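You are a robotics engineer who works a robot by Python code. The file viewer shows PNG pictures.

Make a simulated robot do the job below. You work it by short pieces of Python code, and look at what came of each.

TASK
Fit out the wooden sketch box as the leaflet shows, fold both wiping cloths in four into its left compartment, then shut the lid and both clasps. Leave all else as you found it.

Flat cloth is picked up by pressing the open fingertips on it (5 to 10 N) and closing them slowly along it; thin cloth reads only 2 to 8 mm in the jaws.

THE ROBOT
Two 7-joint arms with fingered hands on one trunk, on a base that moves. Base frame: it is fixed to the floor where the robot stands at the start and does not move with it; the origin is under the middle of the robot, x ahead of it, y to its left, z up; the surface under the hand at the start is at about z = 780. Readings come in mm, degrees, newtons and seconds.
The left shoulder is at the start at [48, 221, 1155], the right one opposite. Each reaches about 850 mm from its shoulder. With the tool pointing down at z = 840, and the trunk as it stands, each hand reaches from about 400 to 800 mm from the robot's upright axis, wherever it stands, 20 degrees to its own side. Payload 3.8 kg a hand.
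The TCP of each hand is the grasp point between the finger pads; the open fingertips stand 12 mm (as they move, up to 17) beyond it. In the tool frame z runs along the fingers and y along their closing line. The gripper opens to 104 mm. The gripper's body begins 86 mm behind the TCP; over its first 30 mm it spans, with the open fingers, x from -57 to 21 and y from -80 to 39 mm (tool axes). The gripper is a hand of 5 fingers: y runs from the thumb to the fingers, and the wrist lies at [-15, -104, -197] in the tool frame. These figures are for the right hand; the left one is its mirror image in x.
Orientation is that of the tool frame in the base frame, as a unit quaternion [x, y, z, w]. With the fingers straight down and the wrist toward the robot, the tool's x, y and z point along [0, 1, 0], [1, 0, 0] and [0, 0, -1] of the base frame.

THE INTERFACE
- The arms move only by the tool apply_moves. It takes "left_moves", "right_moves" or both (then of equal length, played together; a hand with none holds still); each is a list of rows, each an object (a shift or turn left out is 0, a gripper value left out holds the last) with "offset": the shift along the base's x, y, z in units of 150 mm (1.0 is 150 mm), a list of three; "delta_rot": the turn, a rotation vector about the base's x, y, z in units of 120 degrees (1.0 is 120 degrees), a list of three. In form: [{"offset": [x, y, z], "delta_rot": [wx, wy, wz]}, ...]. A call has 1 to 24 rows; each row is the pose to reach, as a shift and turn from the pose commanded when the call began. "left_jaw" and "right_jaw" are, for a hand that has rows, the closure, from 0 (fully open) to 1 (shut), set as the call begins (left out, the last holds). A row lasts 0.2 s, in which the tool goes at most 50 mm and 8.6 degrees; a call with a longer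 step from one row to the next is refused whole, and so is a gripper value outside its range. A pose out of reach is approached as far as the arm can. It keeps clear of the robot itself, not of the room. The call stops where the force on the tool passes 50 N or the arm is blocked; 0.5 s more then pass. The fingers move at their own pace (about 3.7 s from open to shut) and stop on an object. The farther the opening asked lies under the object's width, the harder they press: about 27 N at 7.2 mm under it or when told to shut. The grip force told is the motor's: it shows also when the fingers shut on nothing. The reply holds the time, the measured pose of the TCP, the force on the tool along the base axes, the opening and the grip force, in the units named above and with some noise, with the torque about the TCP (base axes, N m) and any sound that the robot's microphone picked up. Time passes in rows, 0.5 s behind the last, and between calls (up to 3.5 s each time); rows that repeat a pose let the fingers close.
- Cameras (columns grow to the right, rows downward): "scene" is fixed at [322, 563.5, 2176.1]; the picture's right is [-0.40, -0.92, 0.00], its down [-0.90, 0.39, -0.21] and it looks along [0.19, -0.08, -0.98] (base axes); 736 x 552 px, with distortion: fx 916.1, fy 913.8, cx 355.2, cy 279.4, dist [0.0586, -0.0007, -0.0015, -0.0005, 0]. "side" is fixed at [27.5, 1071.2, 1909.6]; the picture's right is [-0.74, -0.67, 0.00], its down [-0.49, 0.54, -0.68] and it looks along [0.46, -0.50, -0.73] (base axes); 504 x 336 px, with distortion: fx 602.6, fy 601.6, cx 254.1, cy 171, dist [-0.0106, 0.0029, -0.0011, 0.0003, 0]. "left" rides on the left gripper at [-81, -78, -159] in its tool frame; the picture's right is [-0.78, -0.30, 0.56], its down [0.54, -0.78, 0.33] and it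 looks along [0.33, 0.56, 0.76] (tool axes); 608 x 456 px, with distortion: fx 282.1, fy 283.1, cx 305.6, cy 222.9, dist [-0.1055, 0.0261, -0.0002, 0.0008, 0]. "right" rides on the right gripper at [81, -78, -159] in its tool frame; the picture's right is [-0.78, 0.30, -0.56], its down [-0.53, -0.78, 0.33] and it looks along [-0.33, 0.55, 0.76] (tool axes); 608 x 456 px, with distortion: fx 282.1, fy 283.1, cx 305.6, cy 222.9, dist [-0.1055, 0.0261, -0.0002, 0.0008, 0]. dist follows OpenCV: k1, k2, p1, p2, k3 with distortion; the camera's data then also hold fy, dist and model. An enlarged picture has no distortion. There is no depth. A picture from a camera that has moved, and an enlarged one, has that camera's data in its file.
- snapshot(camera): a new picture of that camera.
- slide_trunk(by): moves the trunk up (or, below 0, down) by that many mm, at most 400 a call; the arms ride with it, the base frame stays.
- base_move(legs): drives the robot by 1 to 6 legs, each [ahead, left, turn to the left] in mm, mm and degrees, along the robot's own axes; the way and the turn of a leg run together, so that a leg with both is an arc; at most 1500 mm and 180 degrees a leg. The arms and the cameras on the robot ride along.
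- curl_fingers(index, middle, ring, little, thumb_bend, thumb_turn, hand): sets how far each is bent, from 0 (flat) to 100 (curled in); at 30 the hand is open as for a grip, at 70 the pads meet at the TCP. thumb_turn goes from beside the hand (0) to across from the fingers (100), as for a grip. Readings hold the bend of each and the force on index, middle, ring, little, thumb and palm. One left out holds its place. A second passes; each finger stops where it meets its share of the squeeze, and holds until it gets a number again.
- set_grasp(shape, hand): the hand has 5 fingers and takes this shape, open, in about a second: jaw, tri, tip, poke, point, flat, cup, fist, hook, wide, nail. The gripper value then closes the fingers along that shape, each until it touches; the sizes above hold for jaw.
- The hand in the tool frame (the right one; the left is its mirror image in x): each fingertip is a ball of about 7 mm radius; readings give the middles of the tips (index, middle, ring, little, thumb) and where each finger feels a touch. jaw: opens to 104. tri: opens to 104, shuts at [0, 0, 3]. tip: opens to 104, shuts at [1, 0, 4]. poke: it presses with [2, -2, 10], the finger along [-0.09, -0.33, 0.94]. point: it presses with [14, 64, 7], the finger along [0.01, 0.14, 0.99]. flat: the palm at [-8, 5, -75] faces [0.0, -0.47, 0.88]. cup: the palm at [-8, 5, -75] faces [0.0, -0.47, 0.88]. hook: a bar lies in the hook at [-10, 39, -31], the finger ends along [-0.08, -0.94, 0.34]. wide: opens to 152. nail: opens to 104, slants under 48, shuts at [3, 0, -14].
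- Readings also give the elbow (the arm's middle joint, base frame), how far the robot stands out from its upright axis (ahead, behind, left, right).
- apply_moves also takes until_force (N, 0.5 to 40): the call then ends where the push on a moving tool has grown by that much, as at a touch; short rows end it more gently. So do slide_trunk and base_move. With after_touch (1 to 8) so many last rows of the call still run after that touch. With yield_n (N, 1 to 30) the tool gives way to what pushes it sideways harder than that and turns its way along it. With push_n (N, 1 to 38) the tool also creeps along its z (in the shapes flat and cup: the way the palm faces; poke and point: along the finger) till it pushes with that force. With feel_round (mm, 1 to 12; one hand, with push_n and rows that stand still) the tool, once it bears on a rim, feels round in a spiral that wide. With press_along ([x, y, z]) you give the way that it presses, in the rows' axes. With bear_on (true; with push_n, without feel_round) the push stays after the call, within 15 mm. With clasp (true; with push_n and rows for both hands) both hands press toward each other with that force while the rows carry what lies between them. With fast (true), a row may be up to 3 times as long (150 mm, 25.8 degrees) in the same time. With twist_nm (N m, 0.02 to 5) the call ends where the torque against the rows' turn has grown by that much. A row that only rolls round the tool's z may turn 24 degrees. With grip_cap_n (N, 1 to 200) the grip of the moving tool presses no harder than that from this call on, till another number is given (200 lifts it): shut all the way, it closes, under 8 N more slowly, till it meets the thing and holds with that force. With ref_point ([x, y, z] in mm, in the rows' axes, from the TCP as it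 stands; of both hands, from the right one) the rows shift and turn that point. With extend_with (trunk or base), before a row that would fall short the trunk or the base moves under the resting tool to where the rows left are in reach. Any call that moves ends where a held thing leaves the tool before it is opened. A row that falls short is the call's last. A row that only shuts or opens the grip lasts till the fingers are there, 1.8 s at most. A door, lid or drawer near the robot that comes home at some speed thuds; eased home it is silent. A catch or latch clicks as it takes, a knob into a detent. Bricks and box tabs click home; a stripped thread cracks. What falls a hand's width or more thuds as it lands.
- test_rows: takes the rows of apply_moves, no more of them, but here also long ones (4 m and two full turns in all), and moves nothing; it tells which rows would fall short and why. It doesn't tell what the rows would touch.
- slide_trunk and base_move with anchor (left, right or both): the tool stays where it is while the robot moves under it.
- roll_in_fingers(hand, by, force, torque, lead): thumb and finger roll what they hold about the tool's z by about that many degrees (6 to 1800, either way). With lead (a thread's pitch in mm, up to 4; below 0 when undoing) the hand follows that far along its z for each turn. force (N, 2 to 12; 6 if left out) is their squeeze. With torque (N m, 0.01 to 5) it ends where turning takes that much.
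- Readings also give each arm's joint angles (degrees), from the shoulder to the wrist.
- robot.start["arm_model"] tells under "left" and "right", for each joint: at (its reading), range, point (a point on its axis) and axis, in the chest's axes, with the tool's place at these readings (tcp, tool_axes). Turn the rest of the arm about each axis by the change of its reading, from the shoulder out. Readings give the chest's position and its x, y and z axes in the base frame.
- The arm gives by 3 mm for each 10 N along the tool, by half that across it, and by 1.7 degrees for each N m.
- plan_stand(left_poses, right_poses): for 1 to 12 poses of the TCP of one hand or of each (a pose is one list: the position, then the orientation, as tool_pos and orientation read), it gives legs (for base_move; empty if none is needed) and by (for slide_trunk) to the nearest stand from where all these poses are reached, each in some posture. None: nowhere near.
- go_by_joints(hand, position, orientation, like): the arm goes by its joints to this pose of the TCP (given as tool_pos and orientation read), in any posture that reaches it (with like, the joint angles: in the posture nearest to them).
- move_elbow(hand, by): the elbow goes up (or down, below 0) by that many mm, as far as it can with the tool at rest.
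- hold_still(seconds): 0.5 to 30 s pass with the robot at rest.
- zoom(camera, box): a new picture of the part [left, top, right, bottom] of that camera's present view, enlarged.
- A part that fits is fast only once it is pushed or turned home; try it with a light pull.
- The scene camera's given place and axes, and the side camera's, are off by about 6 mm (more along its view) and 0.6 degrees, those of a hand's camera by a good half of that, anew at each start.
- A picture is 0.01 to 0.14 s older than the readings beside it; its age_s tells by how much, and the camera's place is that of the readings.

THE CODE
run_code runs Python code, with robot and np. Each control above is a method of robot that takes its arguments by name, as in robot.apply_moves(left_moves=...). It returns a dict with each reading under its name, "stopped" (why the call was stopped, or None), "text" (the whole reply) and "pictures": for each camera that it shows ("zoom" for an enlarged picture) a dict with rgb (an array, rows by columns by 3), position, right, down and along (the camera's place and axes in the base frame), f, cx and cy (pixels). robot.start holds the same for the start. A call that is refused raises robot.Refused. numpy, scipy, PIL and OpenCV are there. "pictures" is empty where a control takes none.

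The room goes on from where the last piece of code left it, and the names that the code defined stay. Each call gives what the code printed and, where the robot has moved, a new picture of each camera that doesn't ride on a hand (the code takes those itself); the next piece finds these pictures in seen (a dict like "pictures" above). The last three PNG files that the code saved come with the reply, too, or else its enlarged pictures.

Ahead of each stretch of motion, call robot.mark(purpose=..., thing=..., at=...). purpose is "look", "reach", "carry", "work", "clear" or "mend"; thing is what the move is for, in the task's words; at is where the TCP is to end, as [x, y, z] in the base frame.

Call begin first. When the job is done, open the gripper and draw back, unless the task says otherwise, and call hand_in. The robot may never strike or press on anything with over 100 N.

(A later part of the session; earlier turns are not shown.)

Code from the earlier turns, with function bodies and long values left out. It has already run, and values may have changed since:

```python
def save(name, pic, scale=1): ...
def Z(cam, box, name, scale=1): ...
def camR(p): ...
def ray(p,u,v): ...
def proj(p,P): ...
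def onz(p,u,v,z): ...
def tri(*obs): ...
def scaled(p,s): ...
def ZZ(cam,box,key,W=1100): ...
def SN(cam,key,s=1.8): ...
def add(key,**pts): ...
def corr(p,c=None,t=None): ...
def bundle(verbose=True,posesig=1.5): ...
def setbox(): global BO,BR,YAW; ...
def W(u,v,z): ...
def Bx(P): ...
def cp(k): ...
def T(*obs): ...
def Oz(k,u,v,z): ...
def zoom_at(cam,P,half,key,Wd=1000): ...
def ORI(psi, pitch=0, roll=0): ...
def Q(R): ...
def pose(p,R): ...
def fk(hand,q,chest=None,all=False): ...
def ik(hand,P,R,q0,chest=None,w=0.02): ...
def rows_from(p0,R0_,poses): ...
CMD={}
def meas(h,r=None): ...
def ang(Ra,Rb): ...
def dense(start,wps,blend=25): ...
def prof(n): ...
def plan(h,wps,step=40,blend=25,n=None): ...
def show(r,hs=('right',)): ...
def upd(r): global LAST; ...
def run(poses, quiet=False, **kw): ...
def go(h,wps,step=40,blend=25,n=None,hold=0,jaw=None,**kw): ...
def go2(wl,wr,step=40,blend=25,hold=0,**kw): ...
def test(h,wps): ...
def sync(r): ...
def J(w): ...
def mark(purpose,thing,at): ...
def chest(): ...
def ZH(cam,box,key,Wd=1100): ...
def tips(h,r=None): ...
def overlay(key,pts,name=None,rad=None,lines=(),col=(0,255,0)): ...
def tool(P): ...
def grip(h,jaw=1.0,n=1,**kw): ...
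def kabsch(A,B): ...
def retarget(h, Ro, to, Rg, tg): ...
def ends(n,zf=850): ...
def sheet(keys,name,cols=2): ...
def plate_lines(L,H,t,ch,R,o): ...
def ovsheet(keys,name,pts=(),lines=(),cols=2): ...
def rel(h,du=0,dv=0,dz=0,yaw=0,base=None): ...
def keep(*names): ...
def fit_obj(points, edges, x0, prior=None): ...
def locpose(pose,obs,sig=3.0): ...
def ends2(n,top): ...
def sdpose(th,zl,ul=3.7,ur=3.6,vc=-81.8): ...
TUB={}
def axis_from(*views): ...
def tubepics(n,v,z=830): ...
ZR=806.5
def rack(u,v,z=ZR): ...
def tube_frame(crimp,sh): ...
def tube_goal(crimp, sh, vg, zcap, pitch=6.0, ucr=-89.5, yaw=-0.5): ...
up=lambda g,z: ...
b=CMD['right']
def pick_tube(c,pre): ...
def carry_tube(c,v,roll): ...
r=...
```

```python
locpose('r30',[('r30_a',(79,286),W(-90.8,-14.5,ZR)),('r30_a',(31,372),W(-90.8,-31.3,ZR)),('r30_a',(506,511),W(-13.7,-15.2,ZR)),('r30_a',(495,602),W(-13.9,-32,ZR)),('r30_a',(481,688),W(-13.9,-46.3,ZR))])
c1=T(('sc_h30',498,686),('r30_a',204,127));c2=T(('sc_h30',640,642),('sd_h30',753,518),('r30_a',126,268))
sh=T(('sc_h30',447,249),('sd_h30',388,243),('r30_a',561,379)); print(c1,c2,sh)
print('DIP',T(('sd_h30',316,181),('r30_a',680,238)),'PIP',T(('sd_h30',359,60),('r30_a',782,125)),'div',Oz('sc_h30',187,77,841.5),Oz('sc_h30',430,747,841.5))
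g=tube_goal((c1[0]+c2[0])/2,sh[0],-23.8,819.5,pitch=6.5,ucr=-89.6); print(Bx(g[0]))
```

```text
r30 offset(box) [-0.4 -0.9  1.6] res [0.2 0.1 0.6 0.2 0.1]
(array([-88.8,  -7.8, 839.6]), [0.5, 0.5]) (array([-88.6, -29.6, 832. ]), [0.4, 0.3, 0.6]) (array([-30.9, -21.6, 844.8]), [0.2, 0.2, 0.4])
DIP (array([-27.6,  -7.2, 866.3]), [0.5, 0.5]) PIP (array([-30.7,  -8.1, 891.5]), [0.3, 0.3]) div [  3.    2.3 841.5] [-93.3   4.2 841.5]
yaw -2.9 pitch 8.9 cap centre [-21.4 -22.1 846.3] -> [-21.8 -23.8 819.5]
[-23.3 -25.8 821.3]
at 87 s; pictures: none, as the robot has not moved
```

```python
r=go('right',[up(g,19),up(g,0)],step=8,blend=5,until_force=1.5); print(r['right_fingertips'],r.get('right_touch'))
tubepics(31,-24,815); sheet(['r31_a','sc_h31'],'a.png'); keep('a.png')
```

```text
right box [-22.6 -26.  821.6] err [ 0.7 -0.4  0.3] [0.1 0.1 0. ] F [-0.4  0.2  0.4] T [-0.03, -0.01, 0.0] w 7.0 g 8.3 ff [7.0, 0.0, 0.1, 0.0, 7.5, 0.0] q [48.6, 16.7, -58.7, 87.2, 79.6, -51.5, -41.3]
t 89.4 stopped None []
[[1.5, 13.0, 3.5], [-7.8, -1.4, -58.0], [-24.7, -4.2, -66.5], [-37.0, -5.0, -70.4], [1.2, -10.3, 3.2]] [[1.3, 6.9, 4.5], None, None, None, [-0.2, -5.8, 4.2]]
a.png ['r31_a', 'sc_h31'] cell 1000 747
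at 89 s; pictures: scene, side, a.png
```

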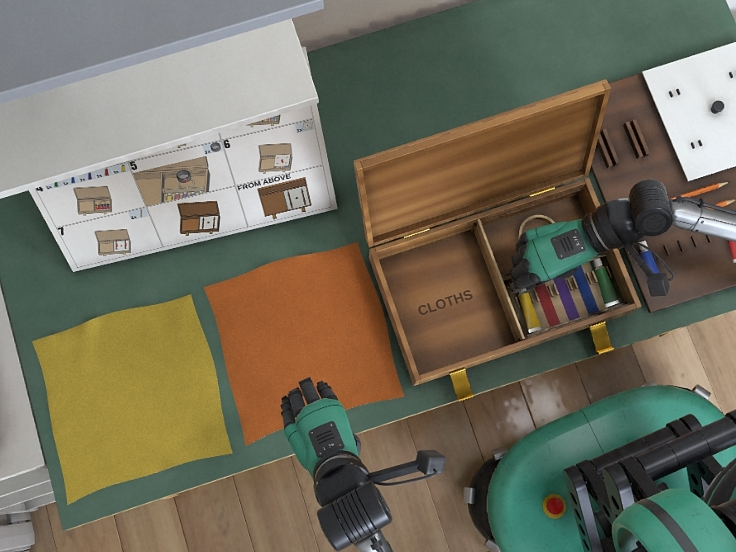

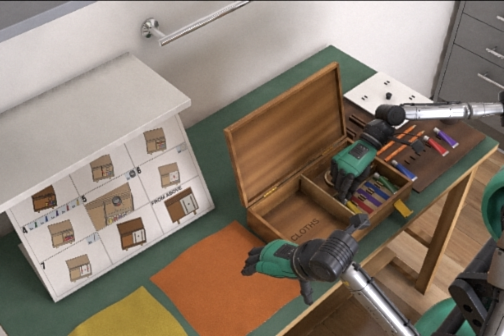

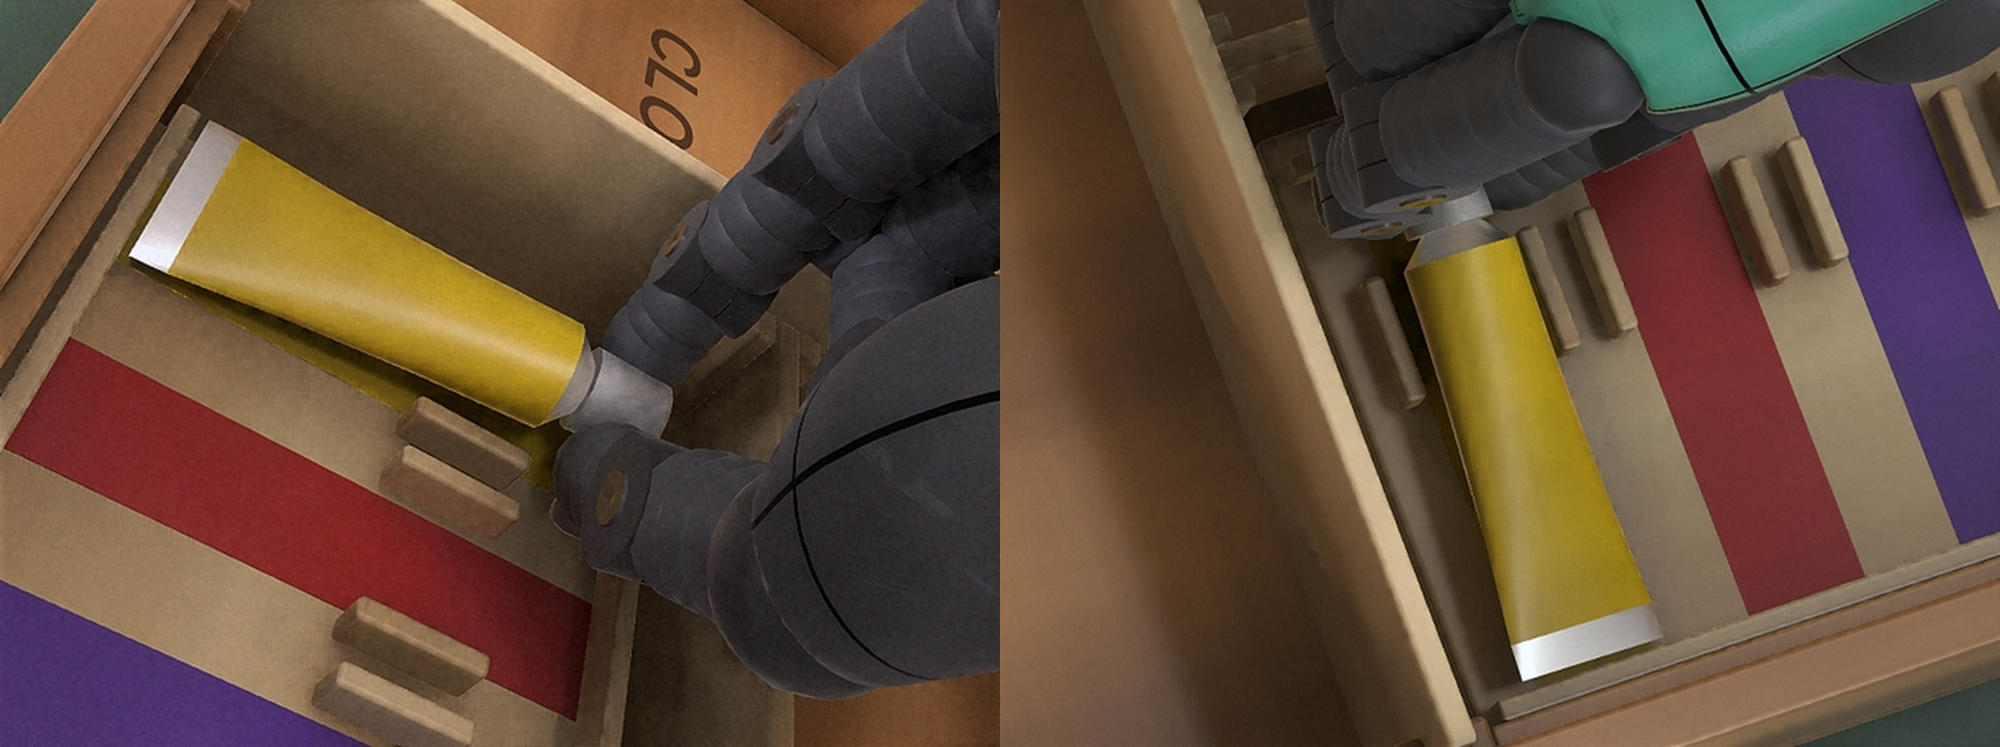

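```python
def release_tube(c):
    p=Bx(CMD['right'][0]); mark('clear',c+' tube',W(p[0],p[1],870))
    r=grip('right',J(15.5)); 
    return r
release_tube('yellow')
r=go('right',[rel('right',0,-0.5,14),rel('right',0,-2,32)],step=14,blend=5)
r=pick_tube('red',[(W(-22,-45,880),ORI(88,0,14))])
if not r['stopped'] and 5<r['right_width']<13:
    r=carry_tube('red',-55,8); tubepics(32,-55,835)
```

```text
right box [-22.5 -25.8 821.4] err [ 0.8 -0.2  0.1] [0.1 0.1 0. ] F [-0.4  0.4  0.3] T [-0.01, 0.0, 0.01] w 13.3 g 0.0 ff [0.0, 0.1, 0.1, 0.0, 0.7, 0.1] q [48.5, 16.7, -58.7, 87.1, 79.6, -51.5, -41.3]
t 90.5 stopped None []
[[0.1, 14.9, 3.1], [-7.8, -1.4, -58.0], [-24.7, -4.2, -66.5], [-37.0, -5.0, -70.4], [0.9, -14.4, 2.9]]
right box [-22.3 -27.8 853.3] err [ 1.  -0.2  0. ] [0.  0.1 0. ] F [-0.1  0.1 -0.3] T [0.03, -0.01, -0.03] w 14.4 g 0.0 ff [0.1, 0.1, 0.0, 0.0, 0.0, 0.0] q [50.6, 17.7, -57.6, 90.8, 79.1, -53.9, -36.9]
t 91.8 stopped None []
right box [ -19.  -362.   801.6] err [ 0.9 -0.4 -0.4] [ 0.2  0.3 -0.3] F [ 0.   0.  -0.2] T [0.01, -0.02, -0.01] w 18.7 g 0.0 ff [0.0, 0.0, 0.0, 0.0, 0.0, 0.1] q [39.1, 62.6, -47.4, 106.6, 95.0, -62.5, -57.0]
t 95.0 stopped None []
right box [ -19.1 -361.6  801.6] err [ 0.8  0.  -0.4] [ 0.2  0.2 -0.2] F [0.  0.1 0. ] T [-0.01, 0.0, -0.01] w 7.4 g 7.5 ff [7.3, 0.0, 0.1, 0.1, 7.4, 0.1] q [39.1, 62.5, -47.4, 106.7, 94.9, -62.5, -56.9]
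t 96.5 stopped None []
[[1.2, 8.7, 4.3], [-8.5, -3.8, -54.1], [-25.0, -6.8, -61.5], [-36.1, -7.2, -67.5], [-0.3, -11.8, 2.7]]
[[0.7, 4.1, 4.8], None, None, None, [0.1, -7.1, 3.5]]
right box [-22.4 -54.4 847.9] err [ 0.6  0.5 -0.1] [ 0.3  0.2 -0.2] F [0.  0.4 0. ] T [-0.06, -0.01, 0.01] w 7.4 g 7.6 ff [7.1, 0.0, 0.0, 0.1, 7.3, 0.1] q [54.8, 19.6, -61.3, 95.1, 69.1, -60.6, -25.2]
t 99.8 stopped None []
[[1.2, 8.7, 4.3], [-8.9, -1.0, -58.6], [-25.5, -5.2, -65.7], [-36.9, -6.5, -69.5], [-0.3, -11.8, 2.7]] [[1.3, 4.7, 4.5], None, None, None, [-0.6, -6.7, 3.9]]
at 100 s; pictures: scene, side, r32_a.png, sc_h32.png, sd_h32.png
```

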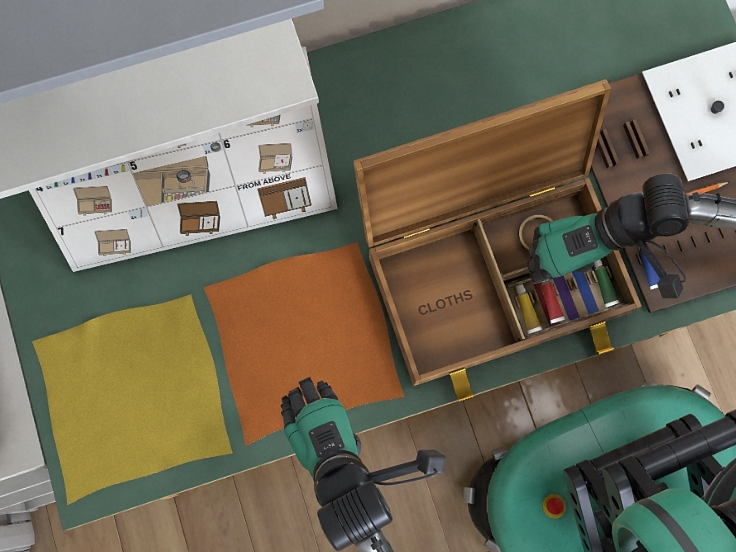

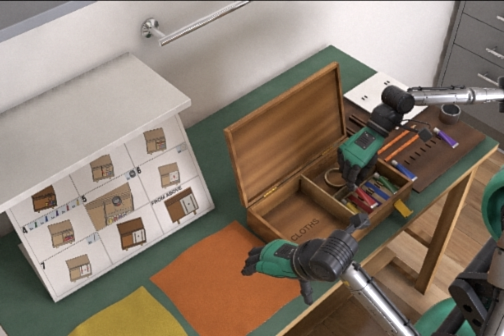

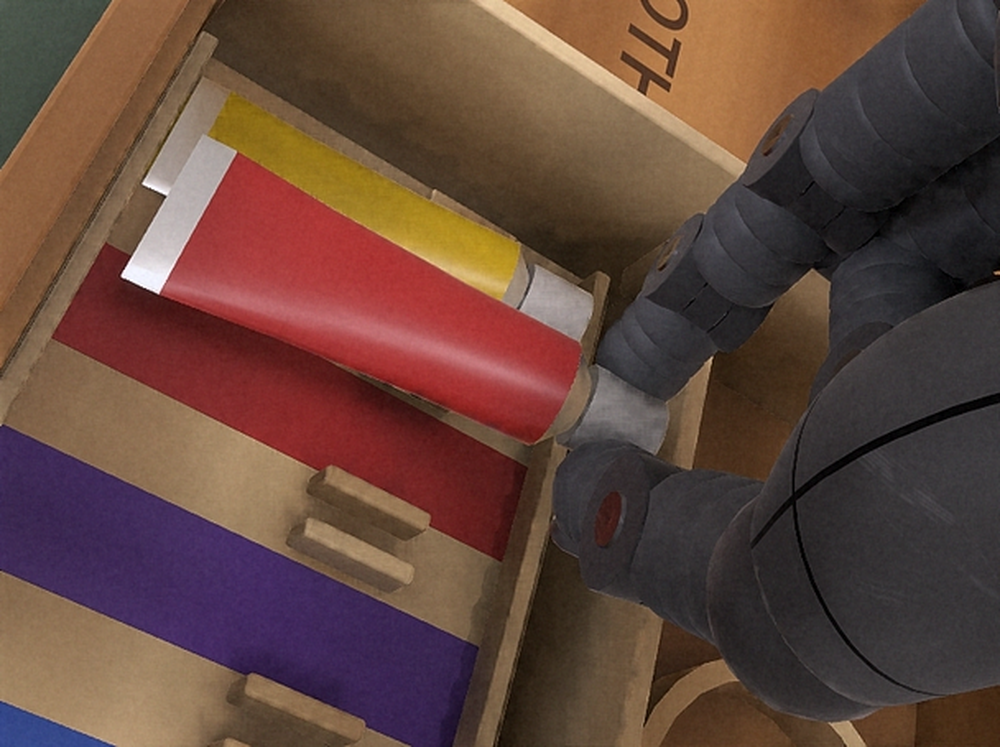

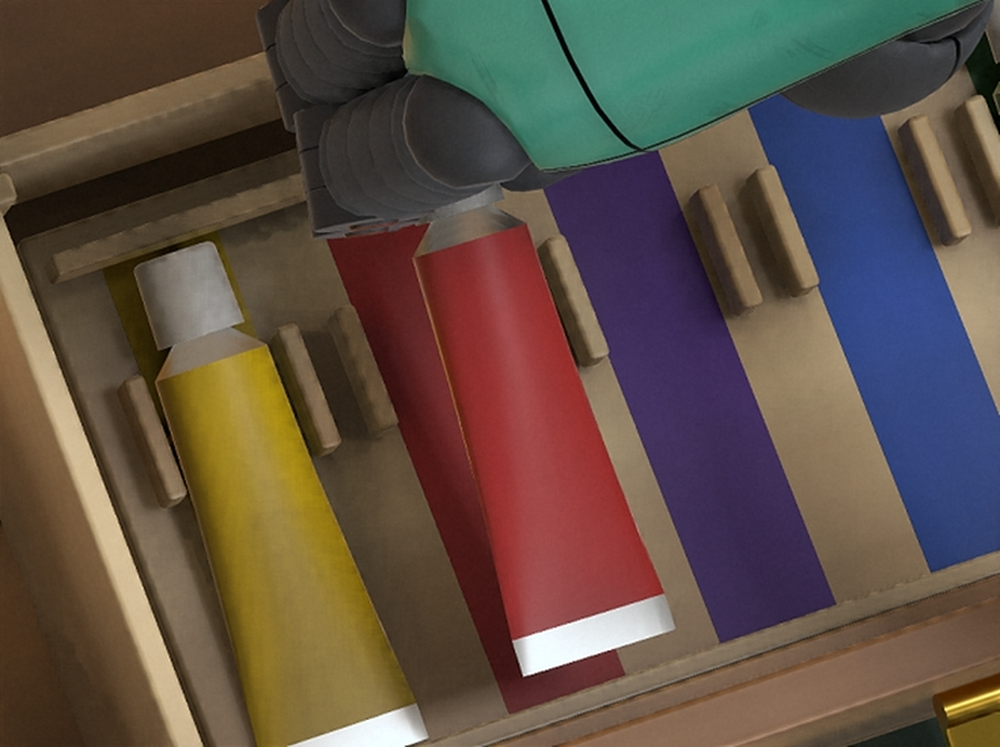

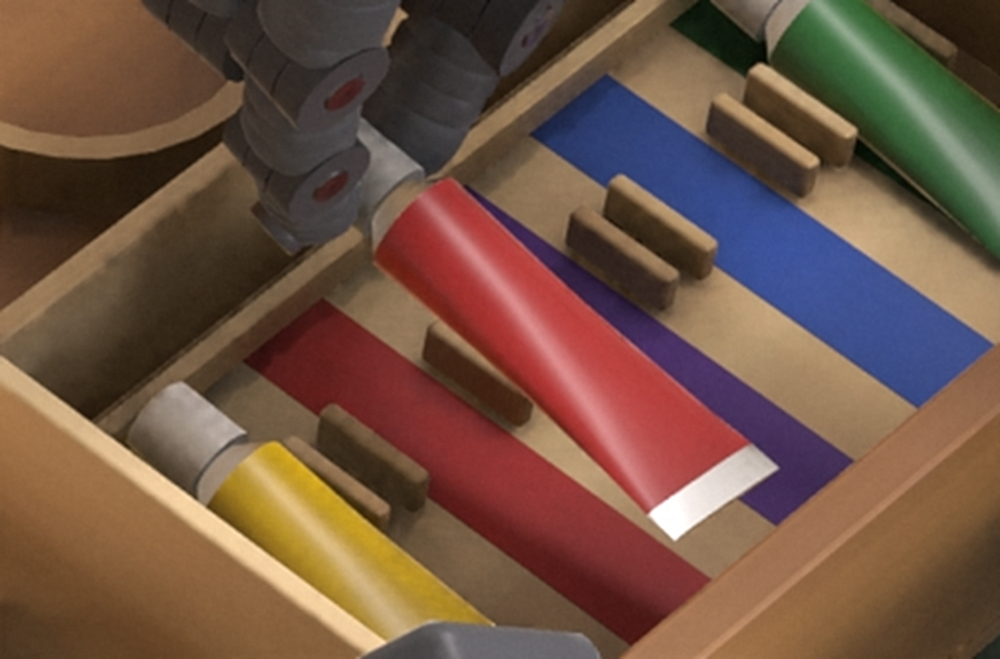

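```python
c1=T(('sc_h32',523,677),('sd_h32',675,540));c2=T(('sc_h32',676,630),('sd_h32',780,467))
sh=T(('sc_h32',471,241),('sd_h32',415,221)); print(c1,c2,sh)
g=tube_goal((c1[0]+c2[0])/2,sh[0],-54.3,819.0,pitch=7,ucr=-89.7); print(Bx(g[0]))
r=go('right',[up(g,19),up(g,0)],step=8,blend=5,until_force=1.5); print(r['right_fingertips'],r.get('right_touch'))
tubepics(33,-55,815); sheet(['r33_a','sc_h33'],'a.png'); keep('a.png')
```

```text
(array([-88.7, -41.7, 836.4]), [0.1, 0.1]) (array([-89.1, -64.3, 833.5]), [0.1, 0.1]) (array([-31.5, -55.1, 843.3]), [0.1, 0.1])
yaw -2.1 pitch 8.3 cap centre [-21.4 -55.5 844.7] -> [-22.  -54.3 819. ]
[-23.5 -53.8 822.3]
right box [-22.5 -53.9 821.6] err [ 1.  -0.2 -0.7] [ 0.3 -0.  -0.1] F [ 0.   0.1 -0.3] T [0.01, -0.01, -0.01] w 8.6 g 8.0 ff [7.2, 0.1, 0.0, 0.0, 7.5, 0.1] q [53.3, 18.5, -62.0, 91.1, 71.0, -59.4, -30.2]
t 101.5 stopped None []
[[1.2, 8.7, 4.3], [-8.9, -1.0, -58.6], [-24.4, -4.9, -66.0], [-36.9, -6.5, -69.5], [-0.6, -12.3, 2.1]] [[0.9, 5.5, 5.8], None, None, None, [-0.2, -6.9, 3.2]]
a.png ['r33_a', 'sc_h33'] cell 1000 747
at 101 s; pictures: scene, side, a.png
```

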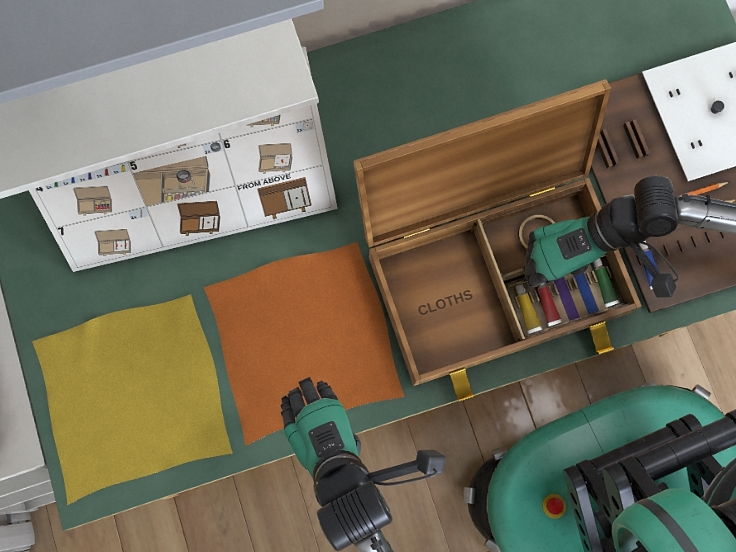

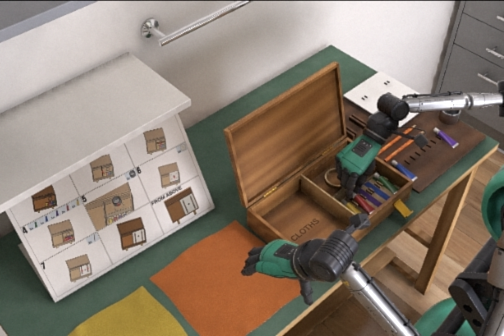

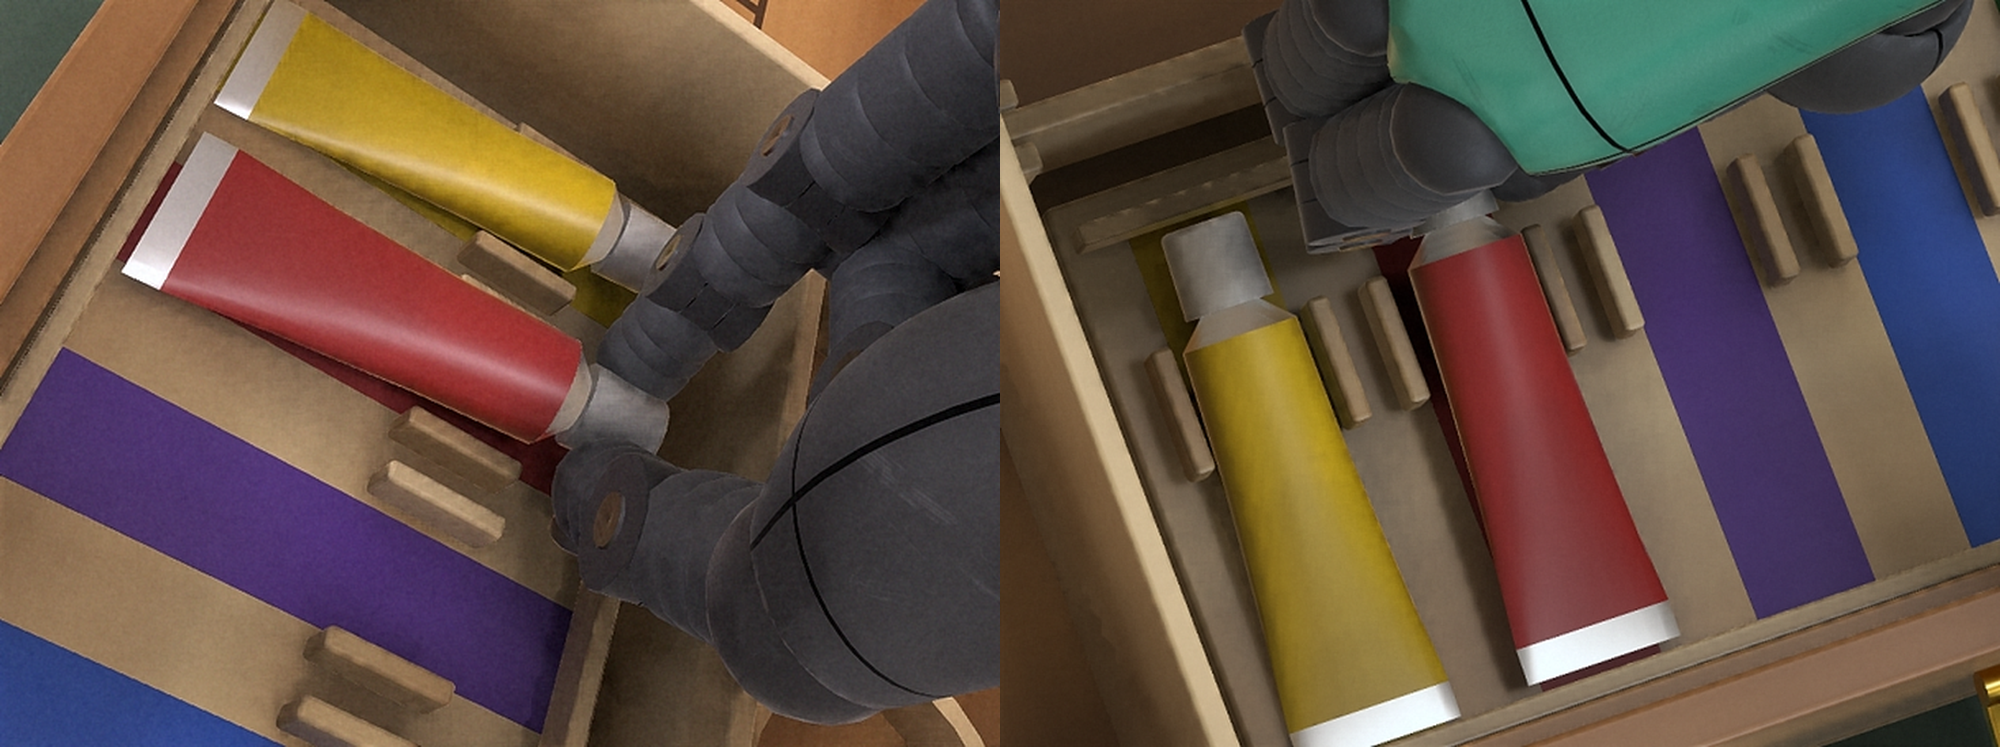

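```python
release_tube('red')
r=pick_tube('blue',[rel('right',0,0,20),(W(-22,-70,878),ORI(88,0,5)),(W(-19,-190,878),ORI(88.6))])
if not r['stopped'] and 5<r['right_width']<13:
    r=carry_tube('blue',-116,-3); tubepics(34,-116,835); sheet(['sc_h34','sd_h34'],'a.png'); keep('a.png','r34_a.png')
```

```text
right box [-22.4 -54.  821.9] err [ 1.1 -0.3 -0.4] [ 0.3 -0.  -0.1] F [0.  0.1 0. ] T [-0.01, -0.01, -0.01] w 16.4 g 0.0 ff [0.0, 0.1, 0.1, 0.1, 0.0, 0.1] q [53.4, 18.5, -61.9, 91.1, 71.0, -59.4, -30.2]
t 102.8 stopped None []
[[-0.4, 14.6, 3.5], [-8.0, -3.8, -51.5], [-24.2, -6.9, -57.8], [-36.3, -7.8, -64.6], [-0.5, -15.0, 1.9]]
right box [ -17.1 -226.2  801.8] err [ 0.6 -0.2 -0.2] [0.2 0.1 0.1] F [-0.1  0.3 -0.1] T [-0.02, -0.03, -0.03] w 21.4 g 0.1 ff [0.0, 0.0, 0.0, 0.0, 0.1, 0.0] q [47.4, 42.9, -56.0, 104.8, 78.2, -64.0, -38.7]
t 105.2 stopped None []
right box [ -17.4 -225.8  801.8] err [ 0.4  0.2 -0.2] [0.2 0.1 0.1] F [0.  0.4 0. ] T [-0.01, -0.02, -0.02] w 8.2 g 8.1 ff [7.3, 0.0, 0.1, 0.0, 7.1, 0.1] q [47.4, 42.9, -56.1, 104.9, 78.1, -63.9, -38.7]
t 107.0 stopped None []
[[0.7, 9.3, 4.3], [-8.1, -2.6, -54.9], [-25.7, -7.6, -62.6], [-36.3, -8.4, -68.6], [-0.2, -13.3, 2.8]]
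[[1.6, 3.4, 3.8], None, None, None, [-0.5, -7.3, 2.3]]
right box [ -22.3 -115.8  847.8] err [ 0.7  0.1 -0.2] [0.4 0.1 0. ] F [ 0.1  0.2 -0.1] T [-0.04, 0.0, -0.01] w 7.0 g 7.8 ff [6.7, 0.0, 0.0, 0.0, 6.7, 0.1] q [58.4, 25.2, -62.6, 99.8, 69.0, -70.5, -22.0]
t 109.2 stopped None []
[[1.1, 10.1, 4.1], [-7.6, -2.2, -58.3], [-25.3, -4.7, -64.2], [-37.8, -5.3, -71.1], [0.3, -12.7, 2.5]] [[0.7, 5.0, 4.9], None, None, None, [-0.2, -6.7, 3.8]]
a.png ['sc_h34', 'sd_h34'] cell 1000 747
at 109 s; pictures: scene, side, r34_a.png, a.png
```

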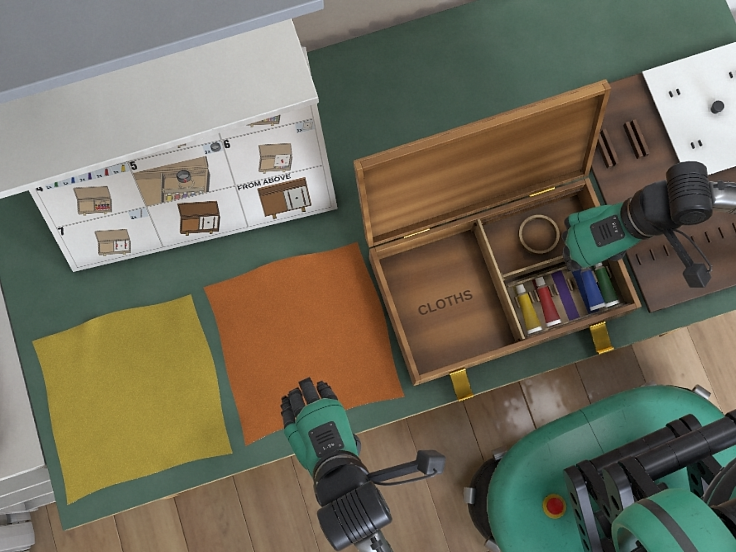

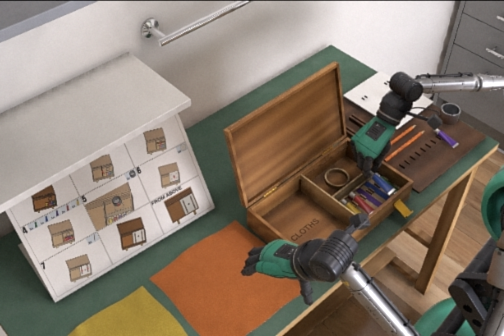

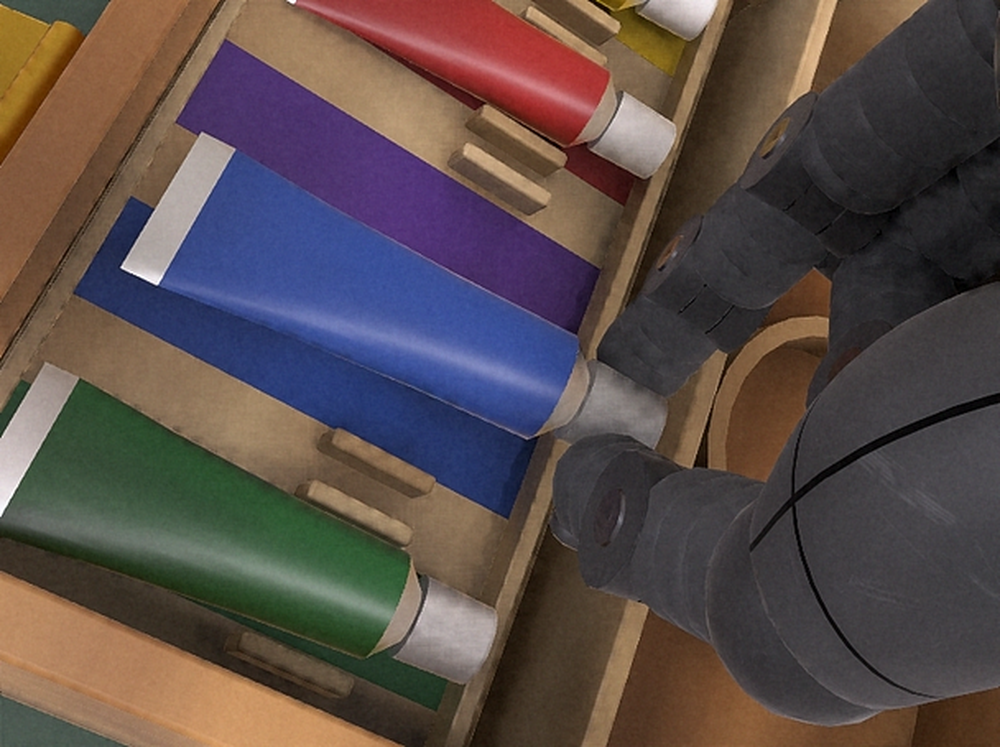

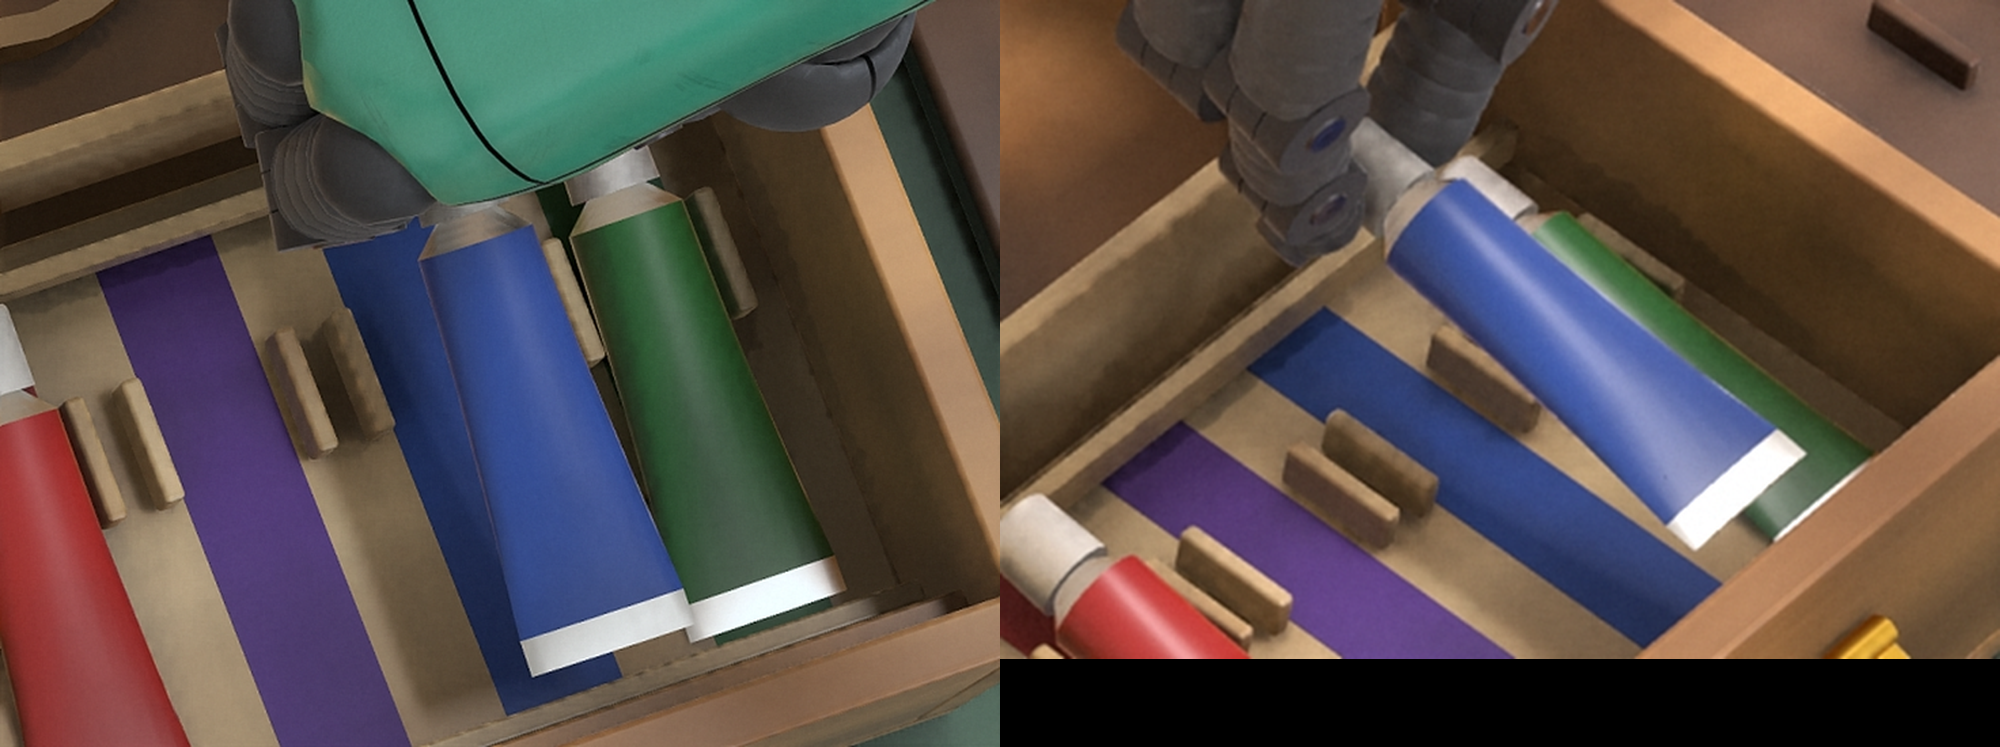

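```python
c1=T(('sc_h34',532,678),('sd_h34',695,550));c2=T(('sc_h34',695,625),('sd_h34',806,452))
sh=T(('sc_h34',475,242),('sd_h34',427,221)); print(c1,c2,sh)
g=tube_goal((c1[0]+c2[0])/2,sh[0],-116.2,819.0,pitch=7,ucr=-90.0); print(Bx(g[0]))
r=go('right',[up(g,19),up(g,0)],step=8,blend=5,until_force=1.5); print(r['right_fingertips'],r.get('right_touch'))
tubepics(35,-116,815); sheet(['r35_a','sc_h35'],'a.png'); keep('a.png')
```

```text
(array([ -89.2, -104.8,  833.5]), [0.1, 0.1]) (array([ -89.7, -127.5,  835.9]), [0.1, 0.1]) (array([ -32.2, -116.7,  844.3]), [0.2, 0.2])
yaw -0.5 pitch 9.5 cap centre [ -22.2 -116.8  846. ] -> [ -22.3 -116.2  819. ]
[ -23.  -115.4  821.1]
right box [ -22.2 -115.8  821. ] err [ 0.8 -0.5 -0.1] [ 0.3 -0.2 -0.1] F [ 0.1  0.  -0.3] T [0.0, 0.01, 0.0] w 7.0 g 8.0 ff [7.0, 0.0, 0.0, 0.1, 7.0, 0.1] q [56.5, 24.4, -63.2, 96.1, 69.7, -68.8, -24.6]
t 111.0 stopped None []
[[1.2, 9.5, 4.1], [-7.6, -2.2, -58.3], [-25.3, -4.7, -64.2], [-37.8, -5.3, -71.1], [1.4, -12.3, 2.9]] [[0.9, 5.6, 4.2], None, None, None, [0.6, -6.8, 4.1]]
a.png ['r35_a', 'sc_h35'] cell 1000 747
at 111 s; pictures: scene, side, a.png
```

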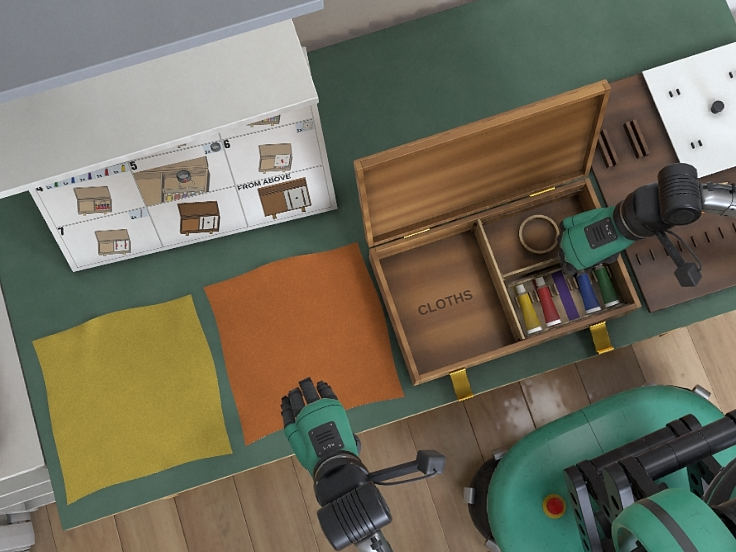

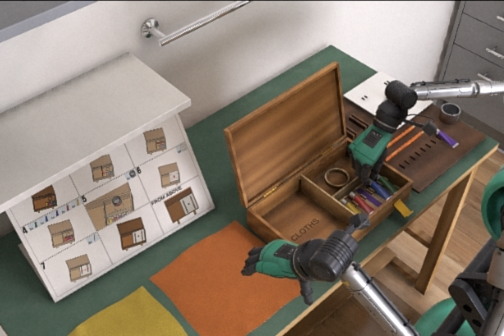

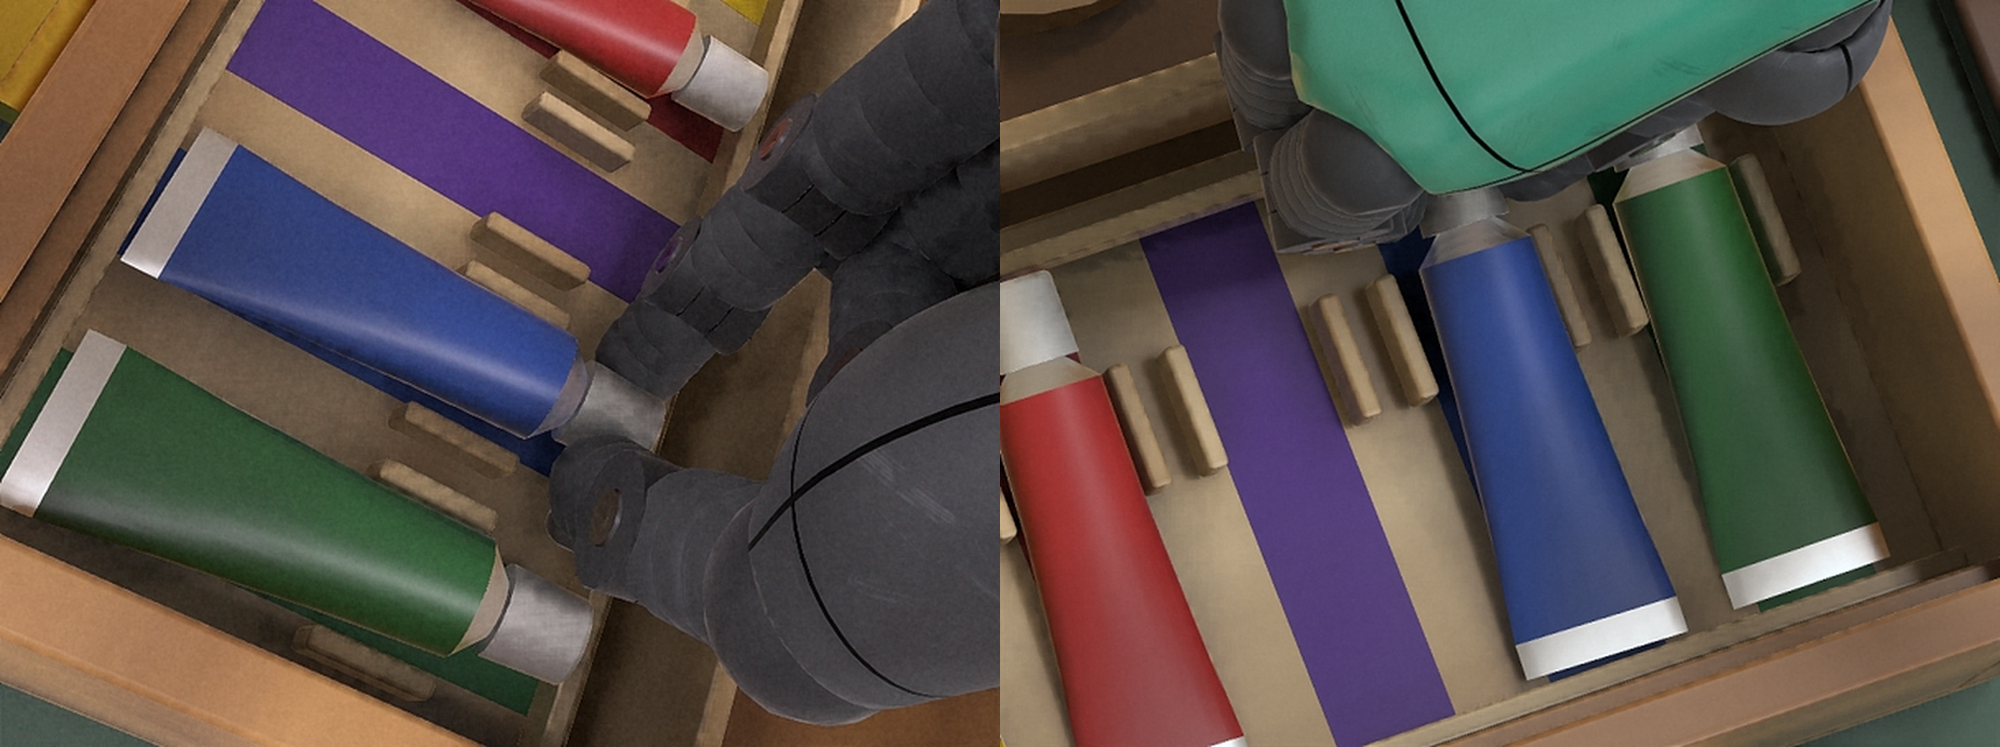

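```python
release_tube('blue')
r=pick_tube('purple',[rel('right',0,0,20),(W(-22,-125,878),ORI(88,0,-2)),(W(-20,-220,878),ORI(88.6))])
if not r['stopped'] and 5<r['right_width']<13:
    ZH('right',[160,330,360,456],'r36_cup',900)
    r=carry_tube('purple',-85,3); tubepics(37,-85,835); sheet(['sc_h37','sd_h37'],'a.png'); keep('a.png','r37_a.png','r36_cup.png')
```

```text
right box [ -22.2 -115.9  821.1] err [ 0.8 -0.6  0. ] [ 0.3 -0.2 -0.1] F [0.  0.  0.1] T [0.0, 0.0, -0.01] w 13.7 g 0.1 ff [0.0, 0.0, 0.0, 0.0, 0.1, 0.0] q [56.5, 24.4, -63.2, 96.1, 69.7, -68.8, -24.6]
t 112.5 stopped None []
[[0.2, 14.5, 5.2], [-9.1, -2.7, -50.5], [-25.4, -6.1, -58.9], [-35.8, -8.3, -63.0], [-0.1, -14.3, 3.4]]
right box [ -19.4 -407.4  801.2] err [ 1.1 -0.3 -0.8] [0.3 0.1 0.1] F [ 0.2  0.  -0.1] T [0.0, 0.02, 0.0] w 22.6 g 0.2 ff [0.0, 0.1, 0.0, 0.1, 0.0, 0.0] q [36.3, 67.9, -45.0, 104.5, 101.4, -62.5, -65.2]
t 115.7 stopped None []
right box [ -19.6 -407.2  801.6] err [ 0.9 -0.1 -0.4] [0.2 0.1 0.1] F [-0.2  0.1  0.2] T [-0.03, 0.0, -0.01] w 9.0 g 8.2 ff [6.3, 0.0, 0.1, 0.0, 6.5, 0.0] q [36.3, 67.9, -45.0, 104.6, 101.4, -62.6, -65.1]
t 117.4 stopped None []
[[0.9, 11.4, 3.9], [-8.9, -2.9, -53.1], [-24.7, -6.7, -61.8], [-35.9, -6.4, -68.2], [0.3, -9.9, 2.7]]
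[[0.0, 6.7, 3.9], None, None, None, [0.2, -6.2, 3.9]]
right box [-22.2 -85.2 847.4] err [ 0.8 -0.3 -0.6] [ 0.1 -0.2 -0.2] F [ 0.1  0.1 -0.4] T [0.0, 0.01, 0.01] w 8.6 g 7.9 ff [6.3, 0.0, 0.0, 0.1, 6.3, 0.1] q [56.3, 22.7, -61.8, 98.0, 68.5, -65.2, -23.3]
t 120.9 stopped None []
[[0.9, 11.4, 3.9], [-9.2, -2.3, -59.2], [-25.1, -4.4, -66.2], [-35.9, -5.4, -69.8], [0.3, -9.9, 2.7]] [[0.4, 7.1, 4.3], None, None, None, [0.6, -4.8, 4.0]]
a.png ['sc_h37', 'sd_h37'] cell 1000 747
at 121 s; pictures: scene, side, r36_cup.png, r37_a.png, a.png
```

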